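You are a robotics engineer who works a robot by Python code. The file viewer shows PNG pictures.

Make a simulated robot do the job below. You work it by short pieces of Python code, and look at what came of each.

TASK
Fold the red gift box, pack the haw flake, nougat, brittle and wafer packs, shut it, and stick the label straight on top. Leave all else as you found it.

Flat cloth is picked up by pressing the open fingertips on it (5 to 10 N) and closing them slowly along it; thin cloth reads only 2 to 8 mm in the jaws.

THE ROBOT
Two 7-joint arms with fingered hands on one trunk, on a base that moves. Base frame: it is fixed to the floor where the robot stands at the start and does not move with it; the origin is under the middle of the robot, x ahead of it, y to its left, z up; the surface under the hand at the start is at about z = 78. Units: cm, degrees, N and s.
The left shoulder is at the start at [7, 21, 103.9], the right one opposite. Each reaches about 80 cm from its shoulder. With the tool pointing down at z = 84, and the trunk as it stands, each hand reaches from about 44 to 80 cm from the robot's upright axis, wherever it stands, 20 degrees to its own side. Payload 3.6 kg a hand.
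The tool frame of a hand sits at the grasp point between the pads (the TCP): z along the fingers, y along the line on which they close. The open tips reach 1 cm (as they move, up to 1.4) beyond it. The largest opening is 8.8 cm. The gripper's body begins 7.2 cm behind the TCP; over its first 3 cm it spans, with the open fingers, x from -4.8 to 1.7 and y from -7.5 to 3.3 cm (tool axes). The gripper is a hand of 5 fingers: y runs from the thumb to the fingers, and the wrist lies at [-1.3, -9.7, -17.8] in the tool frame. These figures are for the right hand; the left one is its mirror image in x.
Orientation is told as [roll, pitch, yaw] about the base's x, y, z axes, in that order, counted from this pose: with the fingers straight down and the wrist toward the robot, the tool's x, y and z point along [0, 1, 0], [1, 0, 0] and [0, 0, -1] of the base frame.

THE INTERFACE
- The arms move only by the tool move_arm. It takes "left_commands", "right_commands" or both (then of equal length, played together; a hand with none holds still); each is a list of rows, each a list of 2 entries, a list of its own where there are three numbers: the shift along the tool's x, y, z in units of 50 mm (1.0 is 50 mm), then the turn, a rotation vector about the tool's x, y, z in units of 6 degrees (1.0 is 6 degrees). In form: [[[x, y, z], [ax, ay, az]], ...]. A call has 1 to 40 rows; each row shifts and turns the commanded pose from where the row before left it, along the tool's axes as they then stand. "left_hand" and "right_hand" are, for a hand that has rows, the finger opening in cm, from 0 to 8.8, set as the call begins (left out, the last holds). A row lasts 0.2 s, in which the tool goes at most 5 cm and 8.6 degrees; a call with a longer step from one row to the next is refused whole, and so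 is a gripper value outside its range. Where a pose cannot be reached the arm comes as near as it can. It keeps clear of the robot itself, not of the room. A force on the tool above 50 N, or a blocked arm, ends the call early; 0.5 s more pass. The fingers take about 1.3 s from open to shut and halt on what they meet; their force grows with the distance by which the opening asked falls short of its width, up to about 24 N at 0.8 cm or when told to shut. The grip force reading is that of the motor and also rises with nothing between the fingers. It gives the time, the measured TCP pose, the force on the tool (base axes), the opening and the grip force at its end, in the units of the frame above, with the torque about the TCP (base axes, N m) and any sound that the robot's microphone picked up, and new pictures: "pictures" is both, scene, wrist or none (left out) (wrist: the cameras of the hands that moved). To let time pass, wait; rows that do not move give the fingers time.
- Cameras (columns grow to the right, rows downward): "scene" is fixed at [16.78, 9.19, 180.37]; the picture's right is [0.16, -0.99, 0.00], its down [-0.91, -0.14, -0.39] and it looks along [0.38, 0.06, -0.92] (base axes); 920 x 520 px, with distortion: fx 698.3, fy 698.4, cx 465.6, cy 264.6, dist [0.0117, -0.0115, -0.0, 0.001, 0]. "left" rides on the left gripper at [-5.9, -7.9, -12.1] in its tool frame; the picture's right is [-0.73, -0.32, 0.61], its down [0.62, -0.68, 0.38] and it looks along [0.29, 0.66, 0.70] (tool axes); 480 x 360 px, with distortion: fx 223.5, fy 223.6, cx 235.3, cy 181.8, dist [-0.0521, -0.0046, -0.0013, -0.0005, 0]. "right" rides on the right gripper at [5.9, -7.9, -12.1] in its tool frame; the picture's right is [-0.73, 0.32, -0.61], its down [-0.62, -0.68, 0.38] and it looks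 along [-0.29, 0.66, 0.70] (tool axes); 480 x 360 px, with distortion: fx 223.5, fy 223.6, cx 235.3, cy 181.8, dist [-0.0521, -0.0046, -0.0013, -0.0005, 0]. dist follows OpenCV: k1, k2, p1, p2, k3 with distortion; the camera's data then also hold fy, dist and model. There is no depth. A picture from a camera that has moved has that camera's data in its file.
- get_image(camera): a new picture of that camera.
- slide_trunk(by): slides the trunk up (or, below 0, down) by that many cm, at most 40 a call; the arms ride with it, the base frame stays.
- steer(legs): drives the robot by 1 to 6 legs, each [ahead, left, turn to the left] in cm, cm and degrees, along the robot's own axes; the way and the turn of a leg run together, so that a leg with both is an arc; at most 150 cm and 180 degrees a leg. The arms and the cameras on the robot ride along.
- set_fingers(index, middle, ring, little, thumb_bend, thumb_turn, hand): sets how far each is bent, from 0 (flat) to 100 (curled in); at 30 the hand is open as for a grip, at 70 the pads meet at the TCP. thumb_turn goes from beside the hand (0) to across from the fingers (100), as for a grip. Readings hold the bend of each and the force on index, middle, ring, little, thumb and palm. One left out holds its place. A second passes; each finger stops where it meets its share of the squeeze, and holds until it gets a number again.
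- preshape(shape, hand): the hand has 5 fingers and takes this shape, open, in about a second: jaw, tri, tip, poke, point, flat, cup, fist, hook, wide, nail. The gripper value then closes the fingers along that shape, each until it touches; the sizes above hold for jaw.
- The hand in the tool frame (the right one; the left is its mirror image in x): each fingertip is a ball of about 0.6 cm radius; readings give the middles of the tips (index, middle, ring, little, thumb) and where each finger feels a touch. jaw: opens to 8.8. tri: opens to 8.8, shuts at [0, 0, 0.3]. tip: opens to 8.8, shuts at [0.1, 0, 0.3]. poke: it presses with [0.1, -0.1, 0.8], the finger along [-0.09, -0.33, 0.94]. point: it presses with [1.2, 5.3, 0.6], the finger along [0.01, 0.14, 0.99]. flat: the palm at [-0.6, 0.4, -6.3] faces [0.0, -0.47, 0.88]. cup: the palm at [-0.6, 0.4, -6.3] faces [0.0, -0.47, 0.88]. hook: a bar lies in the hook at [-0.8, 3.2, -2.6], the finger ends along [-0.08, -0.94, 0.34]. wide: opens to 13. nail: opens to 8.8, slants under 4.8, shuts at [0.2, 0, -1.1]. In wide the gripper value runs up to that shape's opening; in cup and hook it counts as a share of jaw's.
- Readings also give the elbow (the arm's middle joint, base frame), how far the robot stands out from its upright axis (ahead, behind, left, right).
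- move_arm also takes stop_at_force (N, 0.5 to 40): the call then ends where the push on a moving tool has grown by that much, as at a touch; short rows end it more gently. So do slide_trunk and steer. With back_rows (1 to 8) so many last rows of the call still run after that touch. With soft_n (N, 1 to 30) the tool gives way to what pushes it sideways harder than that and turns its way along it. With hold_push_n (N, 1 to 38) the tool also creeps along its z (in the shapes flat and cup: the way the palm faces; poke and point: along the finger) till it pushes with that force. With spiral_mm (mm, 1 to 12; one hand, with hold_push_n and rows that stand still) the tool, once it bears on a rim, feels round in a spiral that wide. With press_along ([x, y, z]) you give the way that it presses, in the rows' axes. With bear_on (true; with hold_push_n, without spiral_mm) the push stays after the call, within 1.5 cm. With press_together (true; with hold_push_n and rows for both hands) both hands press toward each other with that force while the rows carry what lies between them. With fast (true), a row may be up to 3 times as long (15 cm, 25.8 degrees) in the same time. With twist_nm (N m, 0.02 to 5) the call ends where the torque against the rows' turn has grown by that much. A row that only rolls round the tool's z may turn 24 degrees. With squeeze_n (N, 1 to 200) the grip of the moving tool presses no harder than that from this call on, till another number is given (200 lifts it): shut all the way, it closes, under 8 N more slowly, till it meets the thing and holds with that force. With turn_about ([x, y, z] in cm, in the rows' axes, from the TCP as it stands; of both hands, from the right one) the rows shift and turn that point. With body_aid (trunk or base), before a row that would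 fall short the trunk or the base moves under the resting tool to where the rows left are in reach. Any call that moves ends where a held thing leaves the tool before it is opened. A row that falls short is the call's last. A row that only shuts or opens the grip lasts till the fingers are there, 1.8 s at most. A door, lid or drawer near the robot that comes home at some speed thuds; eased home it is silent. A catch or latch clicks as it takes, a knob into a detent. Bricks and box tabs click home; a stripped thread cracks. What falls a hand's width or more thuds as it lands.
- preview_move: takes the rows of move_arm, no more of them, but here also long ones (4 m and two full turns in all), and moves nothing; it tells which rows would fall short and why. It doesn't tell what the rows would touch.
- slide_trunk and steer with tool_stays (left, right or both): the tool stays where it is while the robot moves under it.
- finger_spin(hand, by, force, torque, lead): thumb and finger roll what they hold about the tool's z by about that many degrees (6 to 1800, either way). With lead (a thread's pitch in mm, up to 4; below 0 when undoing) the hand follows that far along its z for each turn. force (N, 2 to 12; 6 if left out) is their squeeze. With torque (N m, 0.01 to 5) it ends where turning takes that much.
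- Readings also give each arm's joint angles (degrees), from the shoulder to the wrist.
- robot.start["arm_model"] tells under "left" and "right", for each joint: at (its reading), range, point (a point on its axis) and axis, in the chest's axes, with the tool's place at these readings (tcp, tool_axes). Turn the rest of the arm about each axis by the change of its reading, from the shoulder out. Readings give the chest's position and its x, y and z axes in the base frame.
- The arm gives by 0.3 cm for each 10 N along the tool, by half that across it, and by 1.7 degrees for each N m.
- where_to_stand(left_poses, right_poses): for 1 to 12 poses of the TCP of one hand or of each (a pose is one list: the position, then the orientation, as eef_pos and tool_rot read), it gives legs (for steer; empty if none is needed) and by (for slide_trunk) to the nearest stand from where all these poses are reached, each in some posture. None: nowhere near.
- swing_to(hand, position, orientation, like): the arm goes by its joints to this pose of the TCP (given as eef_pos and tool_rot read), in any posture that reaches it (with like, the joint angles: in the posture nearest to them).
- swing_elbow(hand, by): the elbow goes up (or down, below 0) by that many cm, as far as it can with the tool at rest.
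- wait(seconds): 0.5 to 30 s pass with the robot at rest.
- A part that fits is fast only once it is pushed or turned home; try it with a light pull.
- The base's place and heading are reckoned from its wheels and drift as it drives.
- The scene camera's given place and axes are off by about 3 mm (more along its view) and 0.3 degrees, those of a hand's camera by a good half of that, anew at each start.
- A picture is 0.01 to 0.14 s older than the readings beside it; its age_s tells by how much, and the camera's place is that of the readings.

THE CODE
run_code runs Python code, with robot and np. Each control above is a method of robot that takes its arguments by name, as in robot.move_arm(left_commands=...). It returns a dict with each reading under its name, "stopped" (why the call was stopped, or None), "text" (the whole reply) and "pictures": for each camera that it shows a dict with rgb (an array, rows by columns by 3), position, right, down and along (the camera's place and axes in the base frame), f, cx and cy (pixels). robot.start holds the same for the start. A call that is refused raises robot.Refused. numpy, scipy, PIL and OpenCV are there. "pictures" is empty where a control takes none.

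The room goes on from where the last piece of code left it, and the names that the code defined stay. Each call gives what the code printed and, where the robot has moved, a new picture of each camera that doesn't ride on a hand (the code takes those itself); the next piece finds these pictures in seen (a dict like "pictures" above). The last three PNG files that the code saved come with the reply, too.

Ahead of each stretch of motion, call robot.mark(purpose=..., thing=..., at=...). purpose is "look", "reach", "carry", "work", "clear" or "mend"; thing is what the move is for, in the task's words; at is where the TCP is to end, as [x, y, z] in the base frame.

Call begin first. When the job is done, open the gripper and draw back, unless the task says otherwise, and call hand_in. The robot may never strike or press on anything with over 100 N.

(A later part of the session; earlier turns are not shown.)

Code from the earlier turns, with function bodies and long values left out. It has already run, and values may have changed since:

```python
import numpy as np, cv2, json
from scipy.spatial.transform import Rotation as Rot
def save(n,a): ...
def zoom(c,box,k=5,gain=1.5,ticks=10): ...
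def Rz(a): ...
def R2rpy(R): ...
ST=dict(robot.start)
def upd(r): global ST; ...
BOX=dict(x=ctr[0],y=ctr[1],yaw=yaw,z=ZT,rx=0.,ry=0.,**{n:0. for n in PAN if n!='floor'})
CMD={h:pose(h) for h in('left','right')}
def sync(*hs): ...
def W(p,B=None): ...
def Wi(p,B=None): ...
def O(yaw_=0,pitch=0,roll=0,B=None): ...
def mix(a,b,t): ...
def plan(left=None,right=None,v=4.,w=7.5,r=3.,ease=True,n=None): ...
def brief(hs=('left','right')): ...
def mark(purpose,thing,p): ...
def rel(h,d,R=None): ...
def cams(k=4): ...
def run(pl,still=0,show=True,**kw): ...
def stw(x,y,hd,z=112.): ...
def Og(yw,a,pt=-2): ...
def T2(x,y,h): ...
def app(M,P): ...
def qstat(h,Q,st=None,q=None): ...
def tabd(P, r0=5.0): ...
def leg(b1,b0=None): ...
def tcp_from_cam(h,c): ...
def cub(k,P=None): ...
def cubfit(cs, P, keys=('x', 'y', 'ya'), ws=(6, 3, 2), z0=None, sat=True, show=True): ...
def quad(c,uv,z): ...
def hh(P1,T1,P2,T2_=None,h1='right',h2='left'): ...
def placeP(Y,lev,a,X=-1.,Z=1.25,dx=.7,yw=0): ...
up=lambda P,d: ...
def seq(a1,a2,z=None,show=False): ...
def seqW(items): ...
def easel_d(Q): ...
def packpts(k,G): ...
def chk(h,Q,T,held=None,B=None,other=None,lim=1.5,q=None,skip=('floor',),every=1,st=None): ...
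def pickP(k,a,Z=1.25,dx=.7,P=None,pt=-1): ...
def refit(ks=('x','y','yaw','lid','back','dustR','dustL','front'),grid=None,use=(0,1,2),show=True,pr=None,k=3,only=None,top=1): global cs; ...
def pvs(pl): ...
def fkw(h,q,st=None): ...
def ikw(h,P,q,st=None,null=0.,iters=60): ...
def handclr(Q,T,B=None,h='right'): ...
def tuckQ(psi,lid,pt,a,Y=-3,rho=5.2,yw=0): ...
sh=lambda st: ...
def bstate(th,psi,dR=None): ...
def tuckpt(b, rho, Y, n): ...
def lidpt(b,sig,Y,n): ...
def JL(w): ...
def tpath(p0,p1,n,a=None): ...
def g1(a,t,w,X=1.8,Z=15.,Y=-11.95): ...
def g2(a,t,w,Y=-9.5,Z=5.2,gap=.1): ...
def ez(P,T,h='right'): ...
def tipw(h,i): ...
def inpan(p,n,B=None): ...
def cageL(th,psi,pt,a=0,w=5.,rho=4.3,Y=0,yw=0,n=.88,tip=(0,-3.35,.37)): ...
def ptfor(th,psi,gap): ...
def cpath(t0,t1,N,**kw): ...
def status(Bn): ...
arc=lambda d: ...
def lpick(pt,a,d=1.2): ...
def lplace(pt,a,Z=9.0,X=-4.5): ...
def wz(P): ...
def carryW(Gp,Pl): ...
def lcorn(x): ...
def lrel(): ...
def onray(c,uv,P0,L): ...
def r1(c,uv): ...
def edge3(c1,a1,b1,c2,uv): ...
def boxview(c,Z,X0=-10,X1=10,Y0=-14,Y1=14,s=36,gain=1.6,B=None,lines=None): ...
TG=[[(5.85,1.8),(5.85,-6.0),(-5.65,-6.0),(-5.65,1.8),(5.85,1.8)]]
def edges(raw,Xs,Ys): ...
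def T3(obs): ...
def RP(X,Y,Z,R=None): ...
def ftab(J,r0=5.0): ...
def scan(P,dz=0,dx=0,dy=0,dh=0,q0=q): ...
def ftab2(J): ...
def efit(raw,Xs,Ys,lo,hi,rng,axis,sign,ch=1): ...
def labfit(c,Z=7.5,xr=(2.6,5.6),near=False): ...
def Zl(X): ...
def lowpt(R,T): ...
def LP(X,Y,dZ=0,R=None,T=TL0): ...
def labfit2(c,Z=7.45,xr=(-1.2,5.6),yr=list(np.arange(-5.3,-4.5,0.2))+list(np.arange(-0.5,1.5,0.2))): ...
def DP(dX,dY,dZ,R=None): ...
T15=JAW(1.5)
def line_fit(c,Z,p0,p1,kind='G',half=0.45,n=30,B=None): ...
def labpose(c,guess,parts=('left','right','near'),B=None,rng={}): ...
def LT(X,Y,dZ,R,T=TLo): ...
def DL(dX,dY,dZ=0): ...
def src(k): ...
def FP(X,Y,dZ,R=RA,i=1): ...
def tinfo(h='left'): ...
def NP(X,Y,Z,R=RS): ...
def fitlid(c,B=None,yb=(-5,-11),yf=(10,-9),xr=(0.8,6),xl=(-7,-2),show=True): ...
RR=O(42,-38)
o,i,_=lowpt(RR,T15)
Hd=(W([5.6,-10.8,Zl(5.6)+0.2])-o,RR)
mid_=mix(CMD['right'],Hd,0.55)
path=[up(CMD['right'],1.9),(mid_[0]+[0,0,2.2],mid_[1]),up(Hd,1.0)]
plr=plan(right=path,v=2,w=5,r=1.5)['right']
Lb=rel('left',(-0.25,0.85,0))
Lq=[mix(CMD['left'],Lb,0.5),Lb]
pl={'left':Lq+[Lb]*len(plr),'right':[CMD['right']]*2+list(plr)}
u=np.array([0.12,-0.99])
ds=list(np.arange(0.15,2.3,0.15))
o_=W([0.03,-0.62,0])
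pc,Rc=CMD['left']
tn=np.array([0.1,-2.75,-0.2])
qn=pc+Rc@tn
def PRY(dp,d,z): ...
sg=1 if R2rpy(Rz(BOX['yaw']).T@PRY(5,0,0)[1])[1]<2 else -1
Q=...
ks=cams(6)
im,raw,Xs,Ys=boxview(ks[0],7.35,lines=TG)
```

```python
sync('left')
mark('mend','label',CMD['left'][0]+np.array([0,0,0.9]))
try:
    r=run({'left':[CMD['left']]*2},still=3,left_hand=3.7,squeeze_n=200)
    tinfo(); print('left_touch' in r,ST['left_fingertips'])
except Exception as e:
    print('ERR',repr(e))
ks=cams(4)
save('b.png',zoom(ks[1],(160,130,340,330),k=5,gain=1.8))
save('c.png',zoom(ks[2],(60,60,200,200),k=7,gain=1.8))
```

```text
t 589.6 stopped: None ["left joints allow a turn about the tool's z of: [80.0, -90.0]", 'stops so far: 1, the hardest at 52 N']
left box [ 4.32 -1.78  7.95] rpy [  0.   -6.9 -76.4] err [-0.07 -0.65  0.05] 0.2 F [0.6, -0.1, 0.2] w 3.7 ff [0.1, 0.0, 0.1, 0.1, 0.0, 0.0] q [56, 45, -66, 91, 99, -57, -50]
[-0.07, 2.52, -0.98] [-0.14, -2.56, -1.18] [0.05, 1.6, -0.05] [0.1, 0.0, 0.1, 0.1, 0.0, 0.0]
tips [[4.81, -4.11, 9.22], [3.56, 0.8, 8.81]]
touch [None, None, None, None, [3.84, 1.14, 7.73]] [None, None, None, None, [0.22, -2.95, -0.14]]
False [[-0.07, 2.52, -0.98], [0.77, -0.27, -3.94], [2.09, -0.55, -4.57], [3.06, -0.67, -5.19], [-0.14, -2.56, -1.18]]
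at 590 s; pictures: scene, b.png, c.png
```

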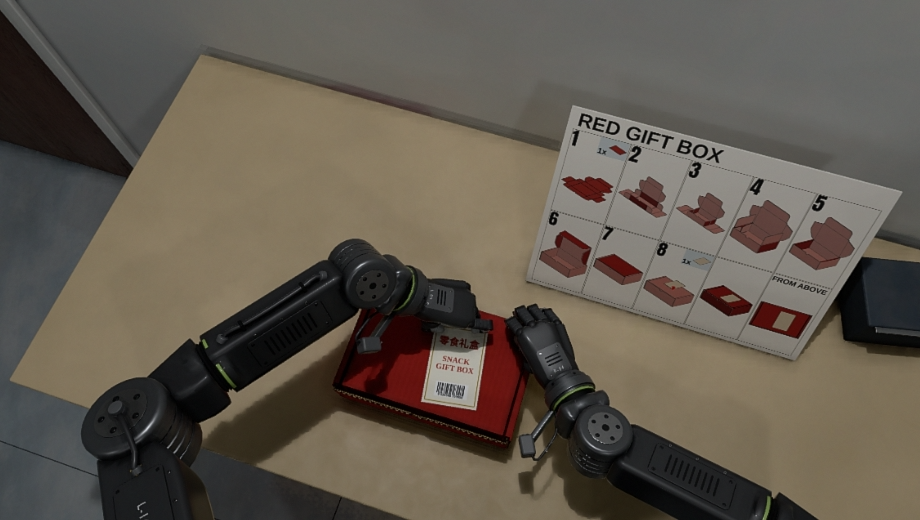

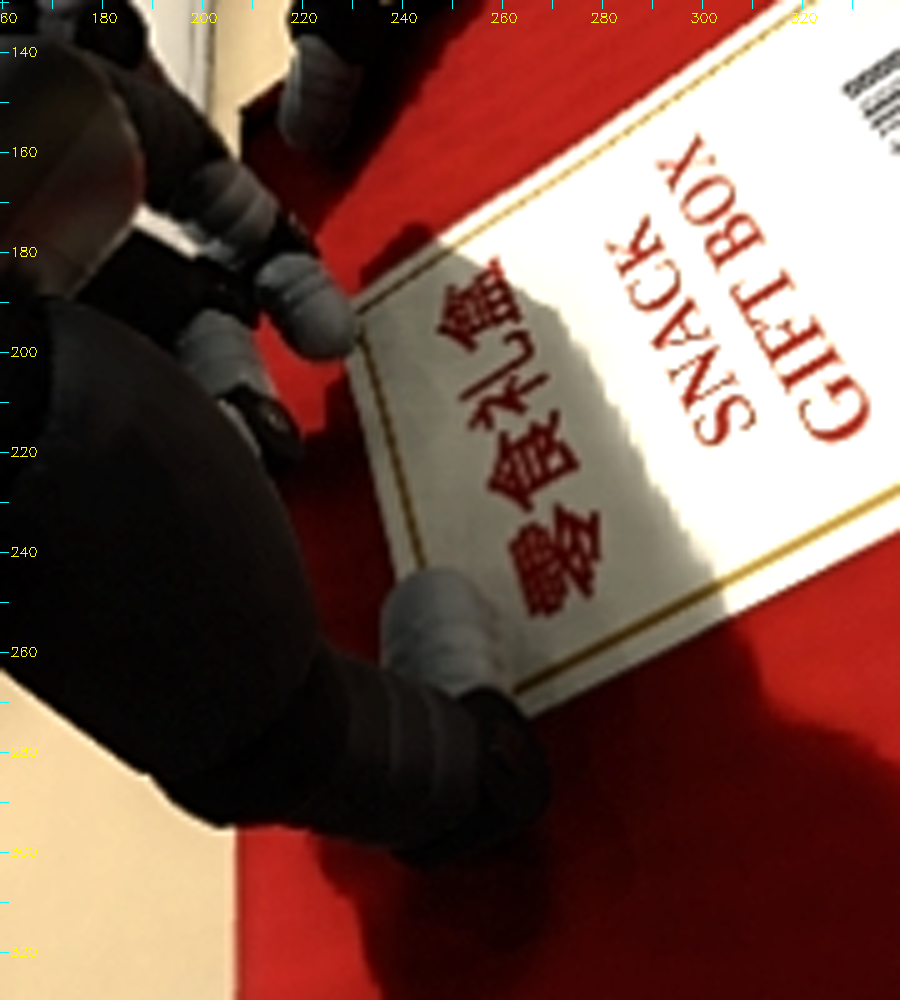

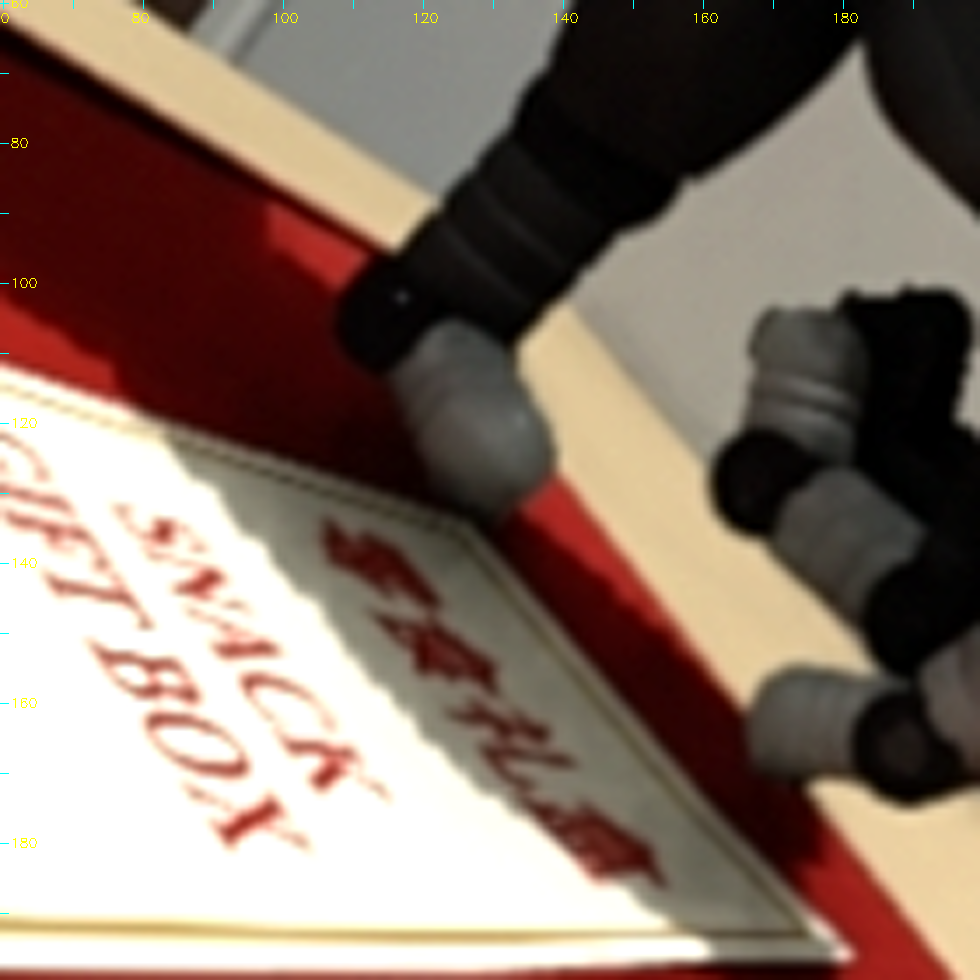

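```python
ks=cams(6)
f_=line_fit(ks[0],7.15,(-7.87,10),(-7.87,-7),'R',0.4); l_=line_fit(ks[0],Zl,(-7,11.4),(-2,11.4),'R',0.3); print(f_,l_)
o_=W([f_[0][0]+7.87,l_[0][1]-11.52,0]); BOX['x'],BOX['y'],BOX['yaw']=float(o_[0]),float(o_[1]),BOX['yaw']+f_[1]
print(labpose(ks[0],(-0.65,-2.6,8.3),rng={'left':(0,0.7),'right':(0,0.7)}))
sync('left')
u=np.array([0.144,-0.99]); LC=np.array([-0.65,-2.6]); v_=np.array([0.99,0.144])
def LBP(x,y): return LC+x*v_-y*u
TN=np.array([-0.1,-1.9,-1.18])
RS=O(-81.7,-4.5)
s0=LBP(4.1,3.83+1.05)
Pa=(W([s0[0],s0[1],8.7])-RS@TN,RS)
pl=plan(left=[up(mix(CMD['left'],Pa,0.5),0.25),Pa],n=4,ease=False,r=0.5)
print(s0,pvs(pl))
mark('mend','label',Pa[0]-np.array([0,0,0.6]))
try:
    r=run(pl,left_hand=2.4,show=False)
    print(ST['left_fingertips'],np.round(Wi(tipw('left',4)),2))
    r=run({'left':[up(Pa,-0.15),up(Pa,-0.3)]},still=5,hold_push_n=4,bear_on=True)
    tinfo()
except Exception as e:
    print('ERR',repr(e))
ks=cams(4)
save('b.png',zoom(ks[1],(160,130,340,330),k=5,gain=1.8))
save('c.png',zoom(ks[2],(60,60,200,200),k=7,gain=1.8))
```

```text
([-7.83, 1.5], 0.38, 0.023) ([-4.5, 11.24], -0.88, 0.036)
{'left': ([-1.64, 3.88], 8.19, 0.02), 'right': ([-1.56, -3.74], 8.15, 0.023), 'near': ([-5.68, 0.01], 8.27, 0.022)}
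[2.70628 2.8216 ] every row is in reach
[[-0.23, 1.84, -0.92], [0.77, -0.27, -3.94], [2.09, -0.55, -4.57], [3.06, -0.67, -5.19], [-0.21, -1.88, -1.09]] [2.48 2.83 8.63]
t 593.7 stopped: None ["left joints allow a turn about the tool's z of: [70.0, -100.0]", 'stops so far: 1, the hardest at 52 N']
left box [3.03 1.1  7.02] rpy [  0.1  -4.5 -81.7] err [-0.03  0.23 -0.36] 0.1 F [-0.8, 1.2, 4.4] w 2.33 ff [0.1, 0.0, 0.0, 0.0, 4.3, 0.0] q [55, 46, -66, 90, 101, -61, -58]
[-0.23, 1.84, -0.92] [-0.16, -1.76, -1.16] [-0.49, 1.06, 3.51] [0.1, 0.0, 0.0, 0.0, 4.3, 0.0]
tips [[3.06, -0.68, 8.08], [2.6, 2.9, 8.03]]
touch [None, None, None, None, [2.81, 3.1, 7.36]] [None, None, None, None, [0.07, -1.98, -0.5]]
at 594 s; pictures: scene, b.png, c.png
```

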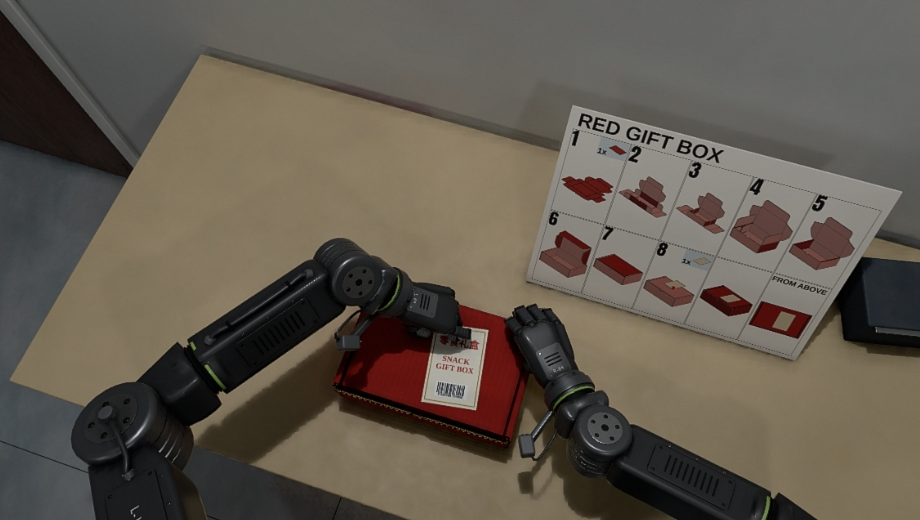

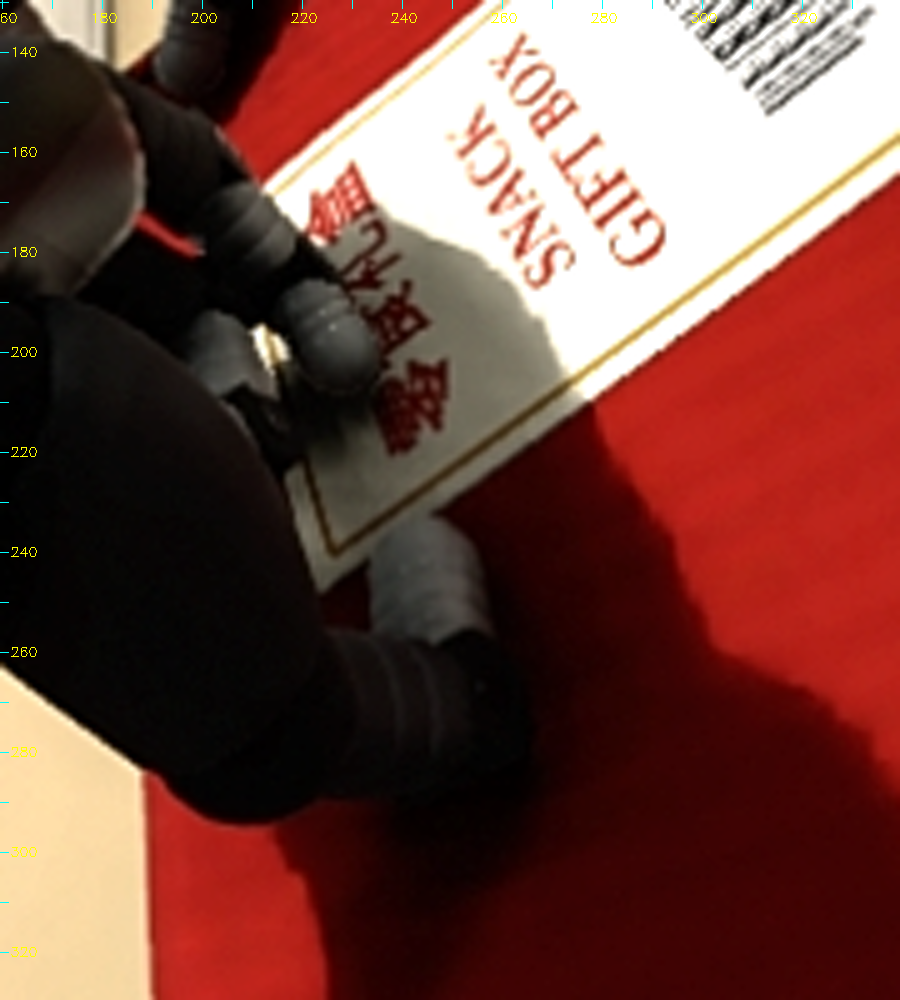

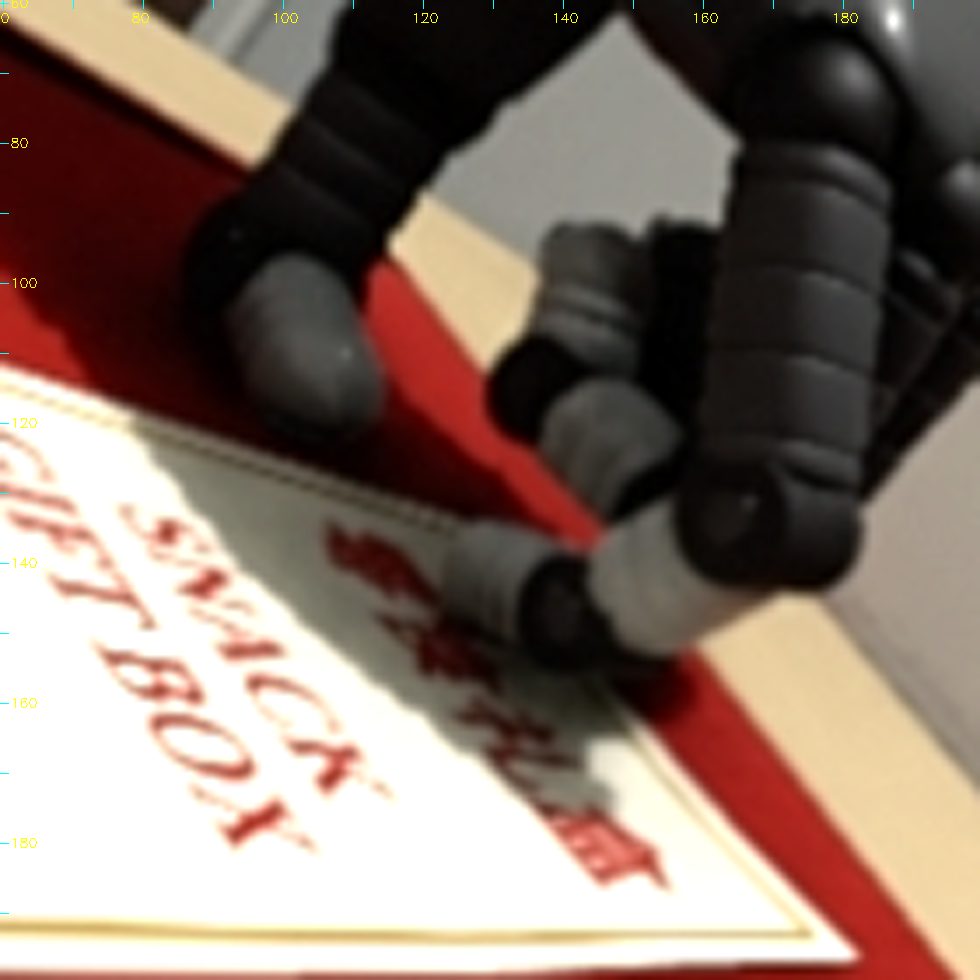

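```python
sync('left'); pc,Rc=CMD['left']
ds=[0.3,0.6,0.8,1.0,1.2,1.4,1.55]
Q=[DL(u[0]*d,u[1]*d,0) for d in ds]
try:
    r=run({'left':Q},hold_push_n=4)
    tinfo()
except Exception as e:
    print('ERR',repr(e))
ks=cams(4)
save('b.png',zoom(ks[1],(160,130,340,330),k=5,gain=1.8))
save('c.png',zoom(ks[2],(60,60,200,200),k=7,gain=1.8))
```

```text
t 595.8 stopped: None ["left joints allow a turn about the tool's z of: [70.0, -210.0]", 'stops so far: 1, the hardest at 52 N']
left box [3.3  0.07 7.32] rpy [  0.4  -4.4 -81.7] err [0.12 0.49 0.3 ] 0.3 F [1.1, 12.7, 4.9] w 2.62 ff [0.0, 0.0, 0.1, 0.1, 15.8, 0.0] q [56, 45, -66, 90, 99, -61, -55]
[-0.23, 1.84, -0.92] [-0.13, -2.31, -1.01] [-0.49, 1.06, 3.51] [0.0, 0.0, 0.1, 0.1, 15.8, 0.0]
tips [[3.32, -1.71, 8.37], [2.82, 2.4, 8.15]]
touch [None, None, None, None, [3.17, 2.02, 7.53]] [None, None, None, None, [0.16, -1.93, -0.36]]
at 596 s; pictures: scene, b.png, c.png
```

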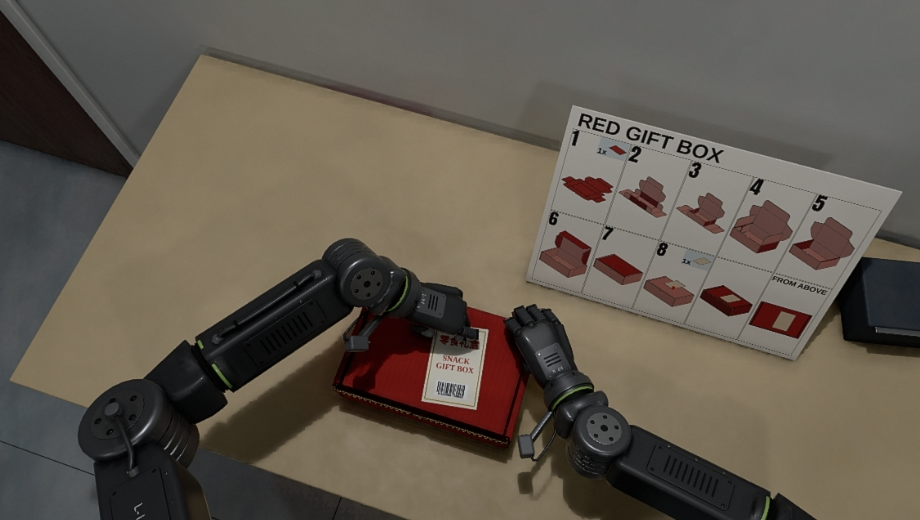

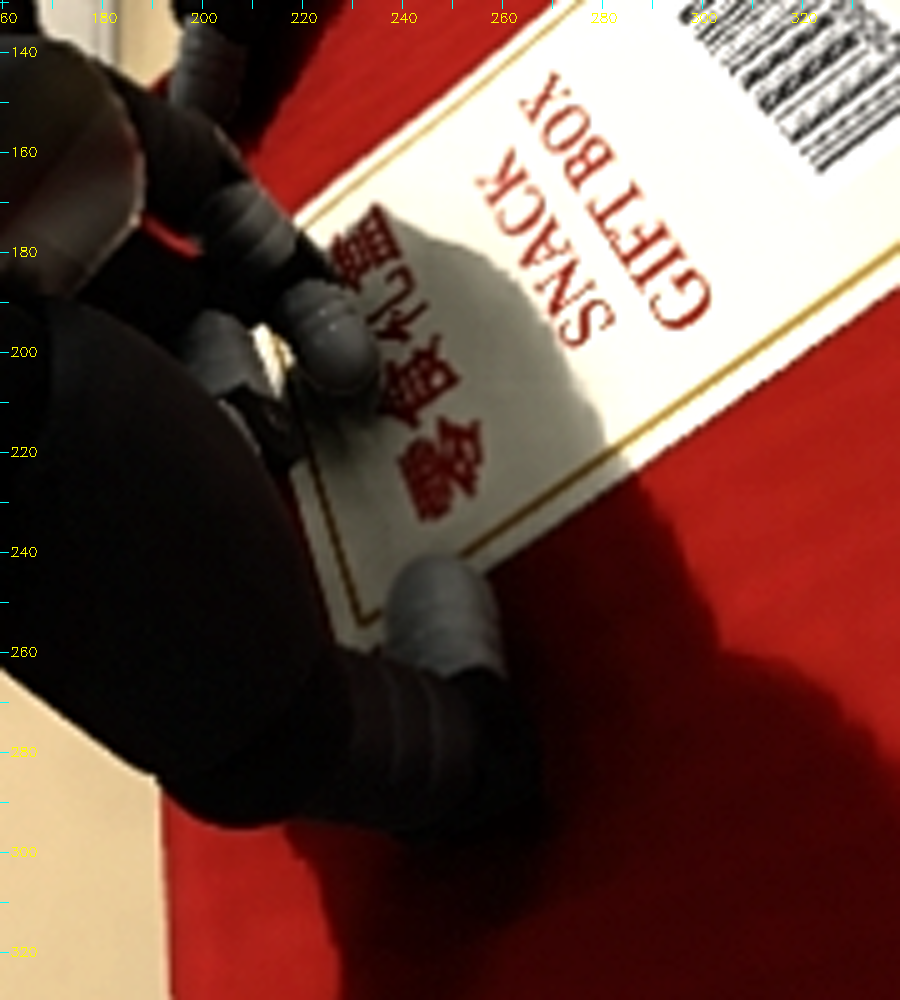

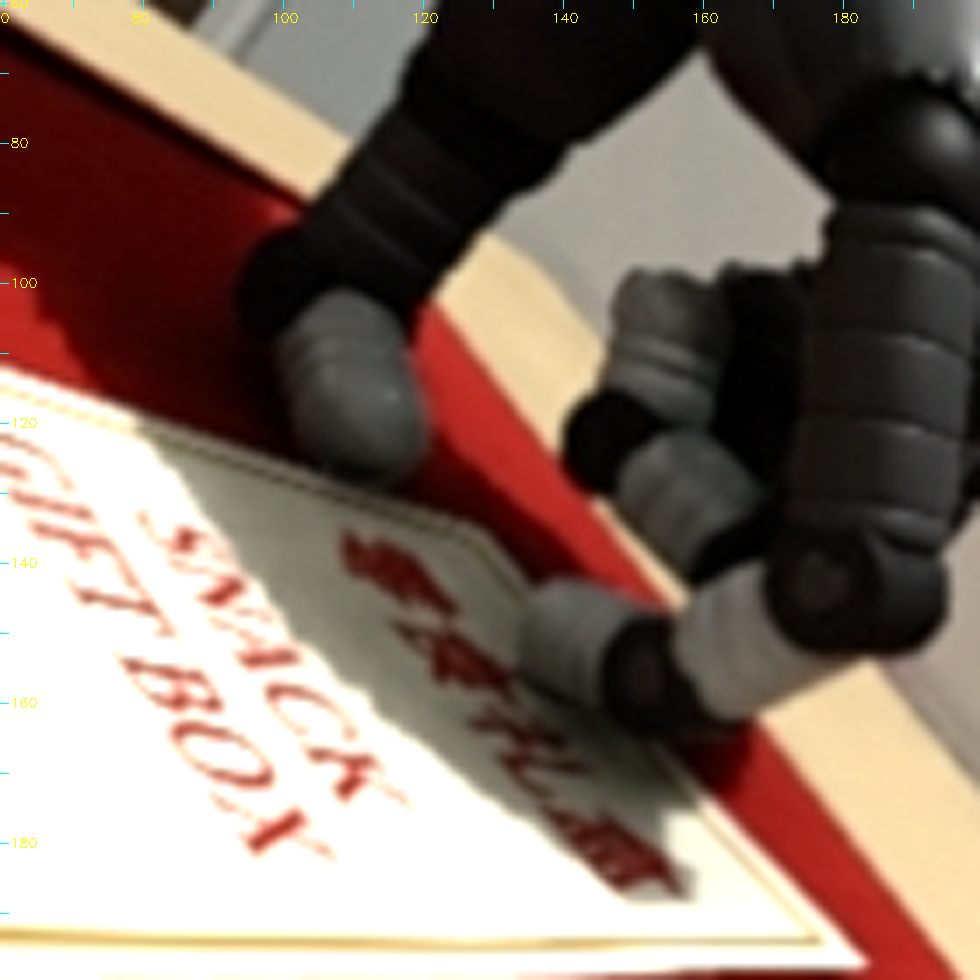

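```python
sync('left'); pc,Rc=CMD['left']
tn=np.array([-0.1,-1.4,-0.4]); qn=pc+Rc@tn; qn0=qn.copy(); Rc0_=Rc.copy()
def ARC(s,z,pt):
    R=Rc0_@Rot.from_rotvec([np.radians(sg*(-4.4-pt)),0,0]).as_matrix(); d=s+1.6
    return (qn0+Rz(BOX['yaw'])@np.array([u[0]*d,u[1]*d,z])-R@tn,R)
Q=[ARC(*a) for a in ((-1.63,0.05,-7.5),(-1.68,0.35,-10.5),(-1.76,0.8,-13.5),(-1.72,1.2,-16))]
print([np.round(R2rpy(Rz(BOX['yaw']).T@P[1]),1).tolist() for P in Q],pvs({'left':Q}))
mark('mend','label',Q[-1][0])
try:
    r=run({'left':Q})
    tinfo(); print('left_touch' in r)
except Exception as e:
    print('ERR',repr(e))
ks=cams(4)
save('b.png',zoom(ks[1],(160,130,340,330),k=5,gain=1.8))
save('c.png',zoom(ks[2],(60,60,200,200),k=7,gain=1.8))
```

```text
[[0.4, -7.5, -81.7], [0.4, -10.5, -81.8], [0.4, -13.5, -81.8], [0.4, -16.0, -81.8]] every row is in reach
t 597.2 stopped: None ["left joints allow a turn about the tool's z of: [90.0, -230.0]", 'stops so far: 1, the hardest at 52 N']
left box [ 3.24 -0.44  8.63] rpy [  0.3 -15.9 -81.9] err [-0.13 -0.58 -0.18] 0.2 F [0.2, -0.5, -1.0] w 2.25 ff [0.0, 0.0, 0.0, 0.0, 0.0, 0.1] q [50, 47, -60, 89, 110, -59, -66]
[-0.23, 1.84, -0.92] [-0.25, -1.63, -1.26] [-0.49, 1.06, 3.51] [0.0, 0.0, 0.0, 0.0, 0.0, 0.1]
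tips [[3.22, -1.97, 10.01], [2.72, 1.42, 9.39]]
touch [None, None, None, None, [3.12, 1.52, 8.45]] [None, None, None, None, [0.16, -1.93, -0.36]]
False
at 597 s; pictures: scene, b.png, c.png
```

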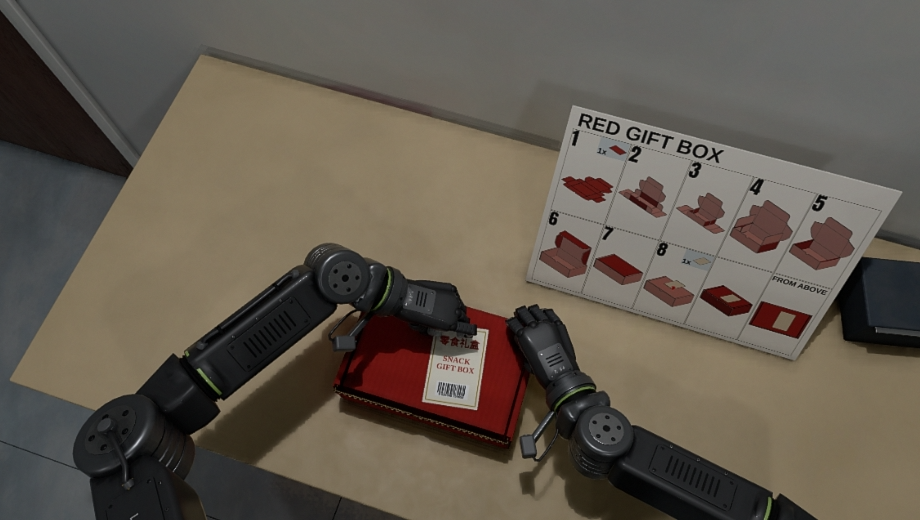

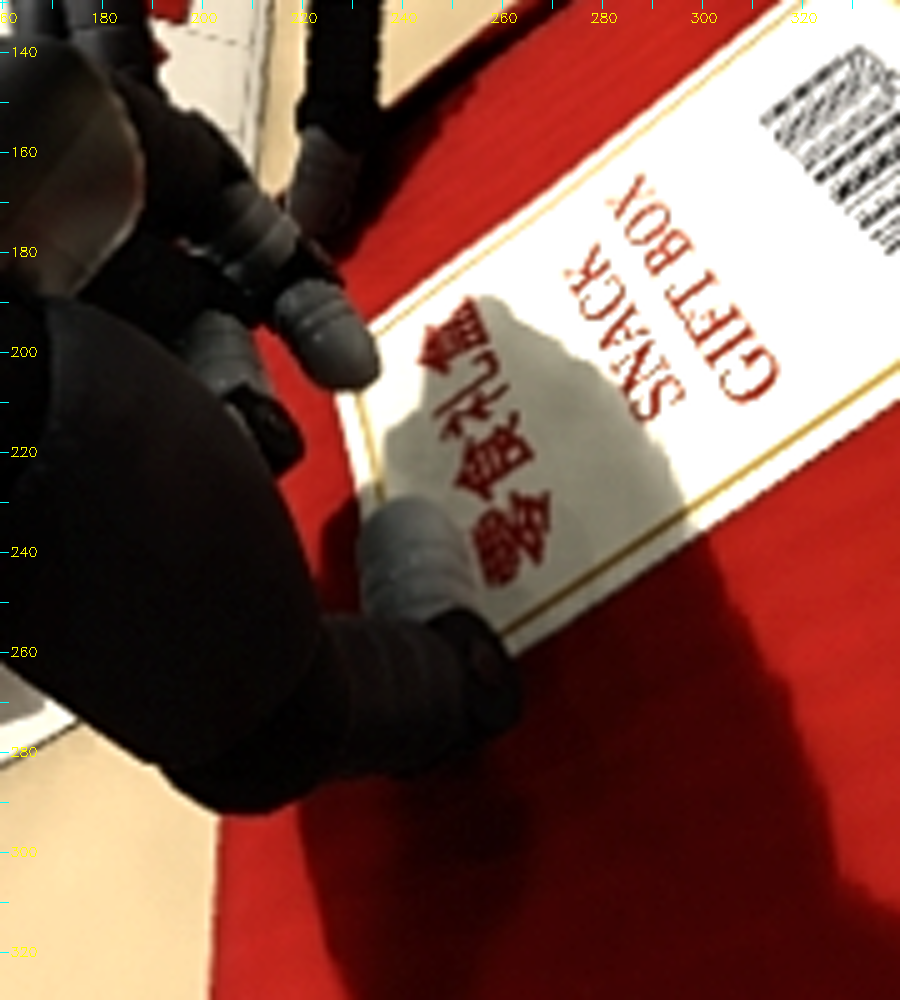

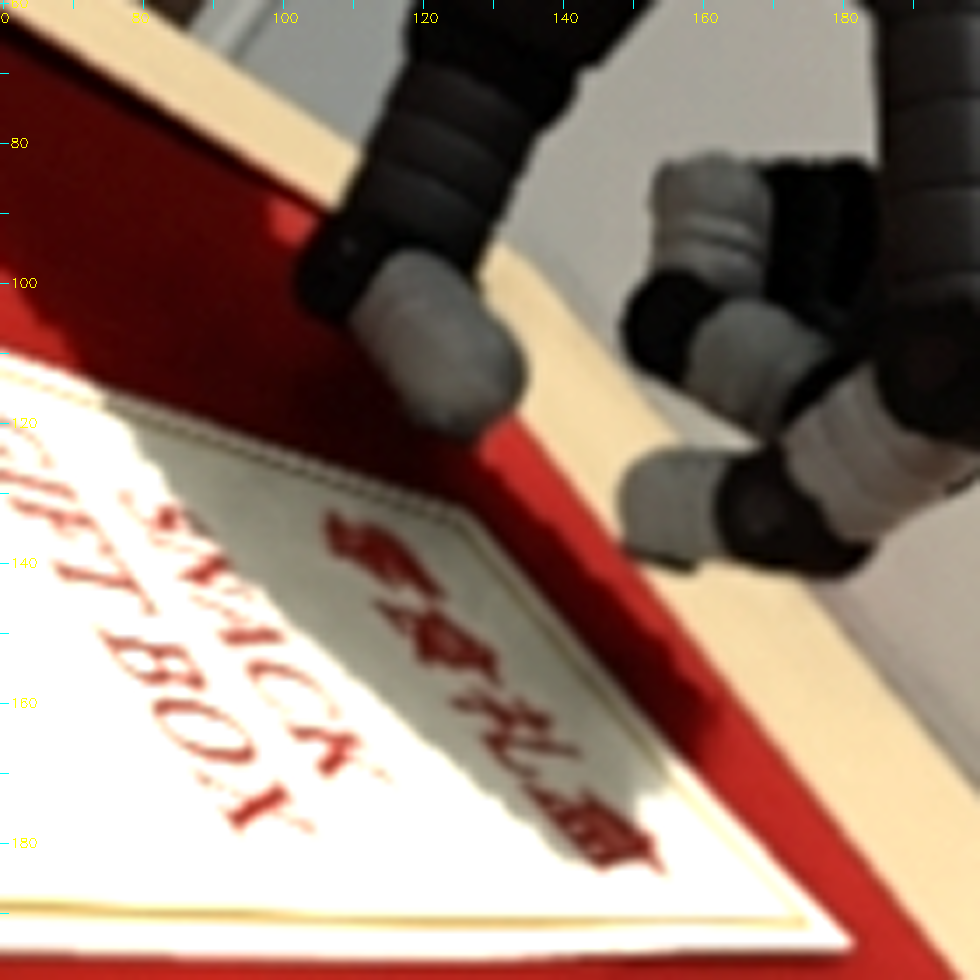

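```python
ks=cams(4)
f_=line_fit(ks[0],7.15,(-7.87,10),(-7.87,-7),'R',0.4); l_=line_fit(ks[0],Zl,(-7,11.45),(-2,11.45),'R',0.3); print(f_,l_)
print(labpose(ks[0],(-0.65,-2.6,8.3),rng={'left':(0,0.7),'right':(0,0.7)}))
sync('left')
TN=np.array([-0.2,-1.75,-1.15])
RS=O(-81.7,4.0)
s0=LBP(4.3,3.83+1.1)
Pa=(W([s0[0],s0[1],9.0])-RS@TN,RS)
pl=plan(left=[up(mix(CMD['left'],Pa,0.5),0.3),Pa],n=4,ease=False,r=0.5)
print(pvs(pl),[round(Wi(P[0]+P[1]@np.array([-0.23,1.84,-0.92]))[2],2) for P in pl['left']])
mark('mend','label',Pa[0]-np.array([0,0,0.9]))
try:
    r=run(pl,show=False)
    r=upd(robot.set_fingers(index=92,hand='left'))
    print(ST['left_fingertips'],np.round(Wi(tipw('left',4)),2))
    r=run({'left':[up(Pa,-0.4),up(Pa,-0.75)]},still=7,hold_push_n=18,bear_on=True)
    tinfo()
except Exception as e:
    print('ERR',repr(e))
ks=cams(4)
save('b.png',zoom(ks[1],(160,130,340,330),k=5,gain=1.8))
save('c.png',zoom(ks[2],(60,60,200,200),k=7,gain=1.8))
```

```text
([-7.85, 1.5], 0.43, 0.021) ([-4.56, 11.49], 0.39, 0.038)
{'left': ([-1.64, 3.79], 8.64, 0.021), 'right': ([-1.56, -3.84], 8.67, 0.025), 'near': ([-5.65, -0.0], 8.64, 0.025)}
every row is in reach [np.float64(9.8), np.float64(9.51), np.float64(9.06), np.float64(8.52)]
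[[-0.37, -1.07, -3.29], [0.77, -0.27, -3.94], [2.09, -0.55, -4.57], [3.06, -0.67, -5.19], [-0.17, -2.0, -1.1]] [2.86 3.13 8.95]
t 601.9 stopped: None ["left joints allow a turn about the tool's z of: [70.0, -90.0]", 'stops so far: 1, the hardest at 52 N']
left box [3.37 1.48 6.5 ] rpy [  0.3   3.8 -81.6] err [ 0.06  0.19 -0.48] 0.4 F [-1.7, 5.5, 16.2] w 0.79 ff [0.0, 0.0, 0.1, 0.0, 17.3, 0.0] q [58, 44, -68, 90, 93, -66, -51]
[-0.46, -1.2, -3.54] [-0.1, -1.74, -1.35] [-0.57, 6.21, 18.99] [0.0, 0.0, 0.1, 0.0, 17.3, 0.0]
tips [[2.75, 2.36, 10.11], [3.02, 3.1, 7.96]]
touch [None, None, None, None, [3.25, 3.13, 7.45]] [None, None, None, None, [0.13, -1.71, -0.84]]
at 602 s; pictures: scene, b.png, c.png
```

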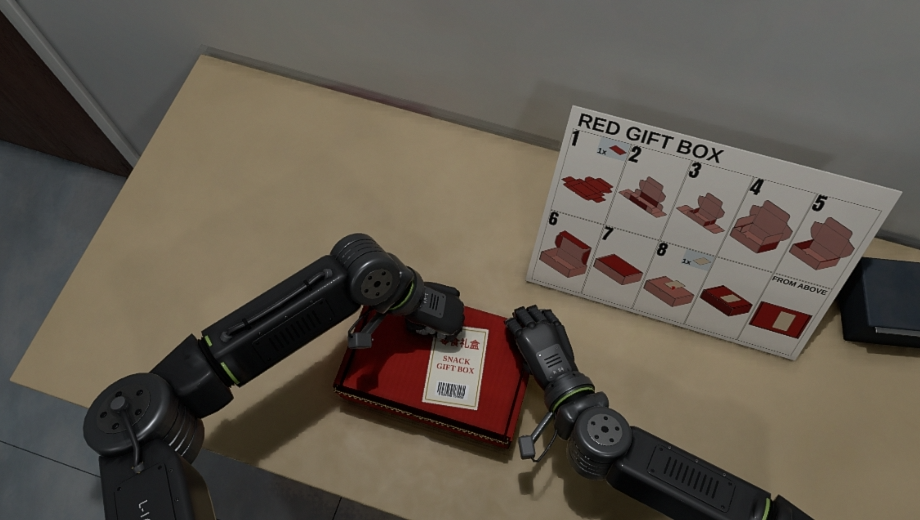

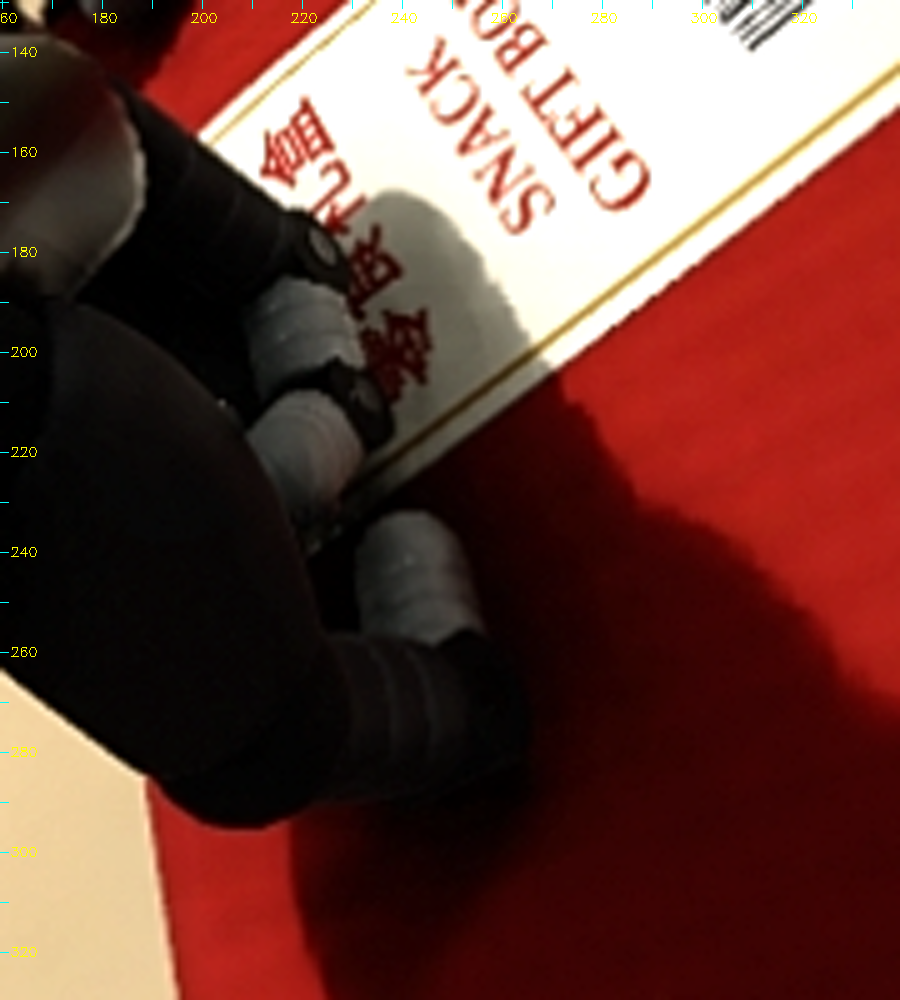

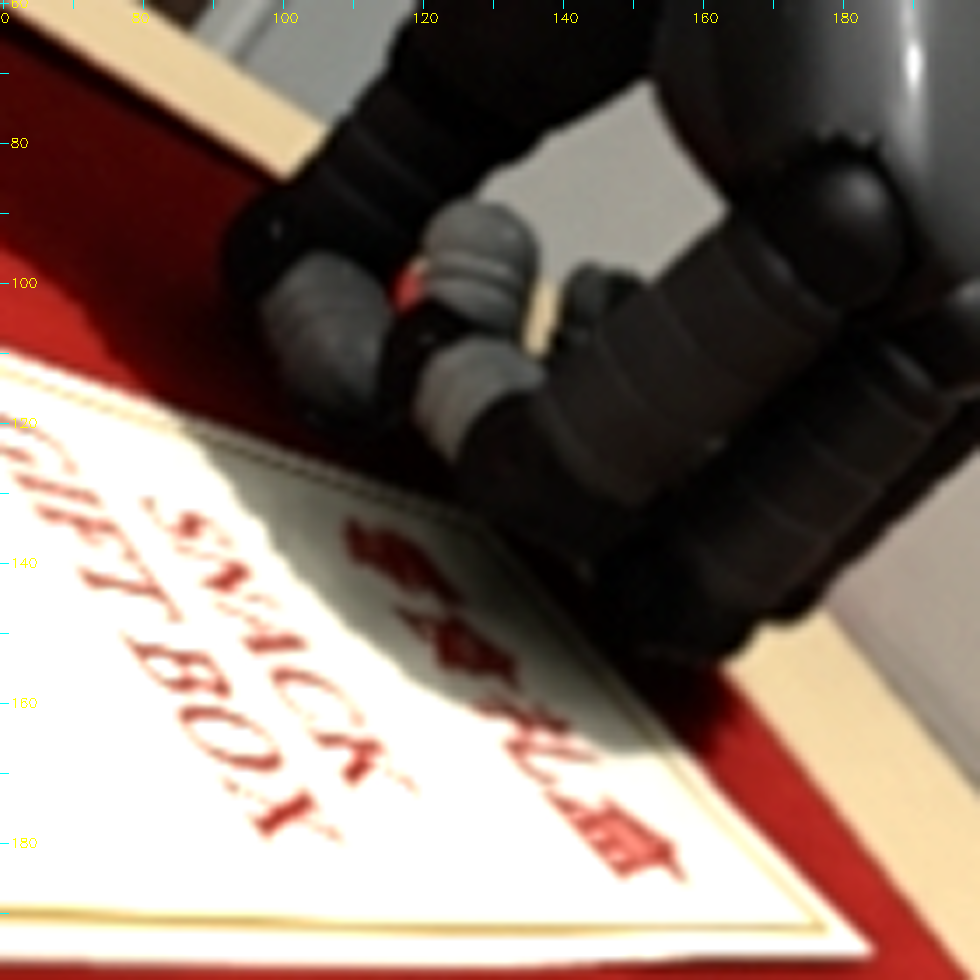

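```python
sync('left'); pc,Rc=CMD['left']
ds=[0.3,0.6,0.8,1.0,1.15,1.3,1.45]
Q=[DL(u[0]*d,u[1]*d,0) for d in ds]
try:
    r=run({'left':Q},hold_push_n=18,bear_on=True)
    tinfo()
except Exception as e:
    print('ERR',repr(e))
brief(['right'])
ks=cams(4)
save('b.png',zoom(ks[1],(190,180,310,300),k=8,gain=2.2))
save('c.png',zoom(ks[2],(60,60,200,200),k=7,gain=2.2))
im,raw,Xs,Ys=boxview(ks[0],7.35,lines=TG); save('a.png',im)
```

```text
t 603.7 stopped: None ["left joints allow a turn about the tool's z of: [70.0, -90.0]", 'stops so far: 1, the hardest at 52 N']
left box [3.47 0.54 6.64] rpy [  0.4   3.8 -81.5] err [-0.03  0.5   0.14] 0.1 F [-0.6, 15.5, 21.8] w 0.97 ff [0.0, 0.0, 0.1, 0.0, 27.9, 0.0] q [58, 42, -69, 90, 92, -66, -49]
[-0.46, -1.2, -3.54] [-0.14, -2.04, -1.34] [-0.57, 6.21, 18.99] [0.0, 0.0, 0.1, 0.0, 27.9, 0.0]
tips [[2.85, 1.42, 10.25], [3.03, 2.44, 8.11]]
touch [None, None, None, None, [3.36, 2.04, 7.42]] [None, None, None, None, [0.12, -1.55, -0.68]]
right box [ 6.22 -9.08  8.84] rpy [ -0.2 -37.9  41.9] err [ 0.09  0.21 -1.07] 0.4 F [1.5, -4.9, 24.5] w 1.91 ff [0.0, 0.1, 0.0, 0.0, 24.3, 0.1] q [49, 33, -83, 107, 161, 38, -102]
at 604 s; pictures: scene, b.png, c.png, a.png
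```

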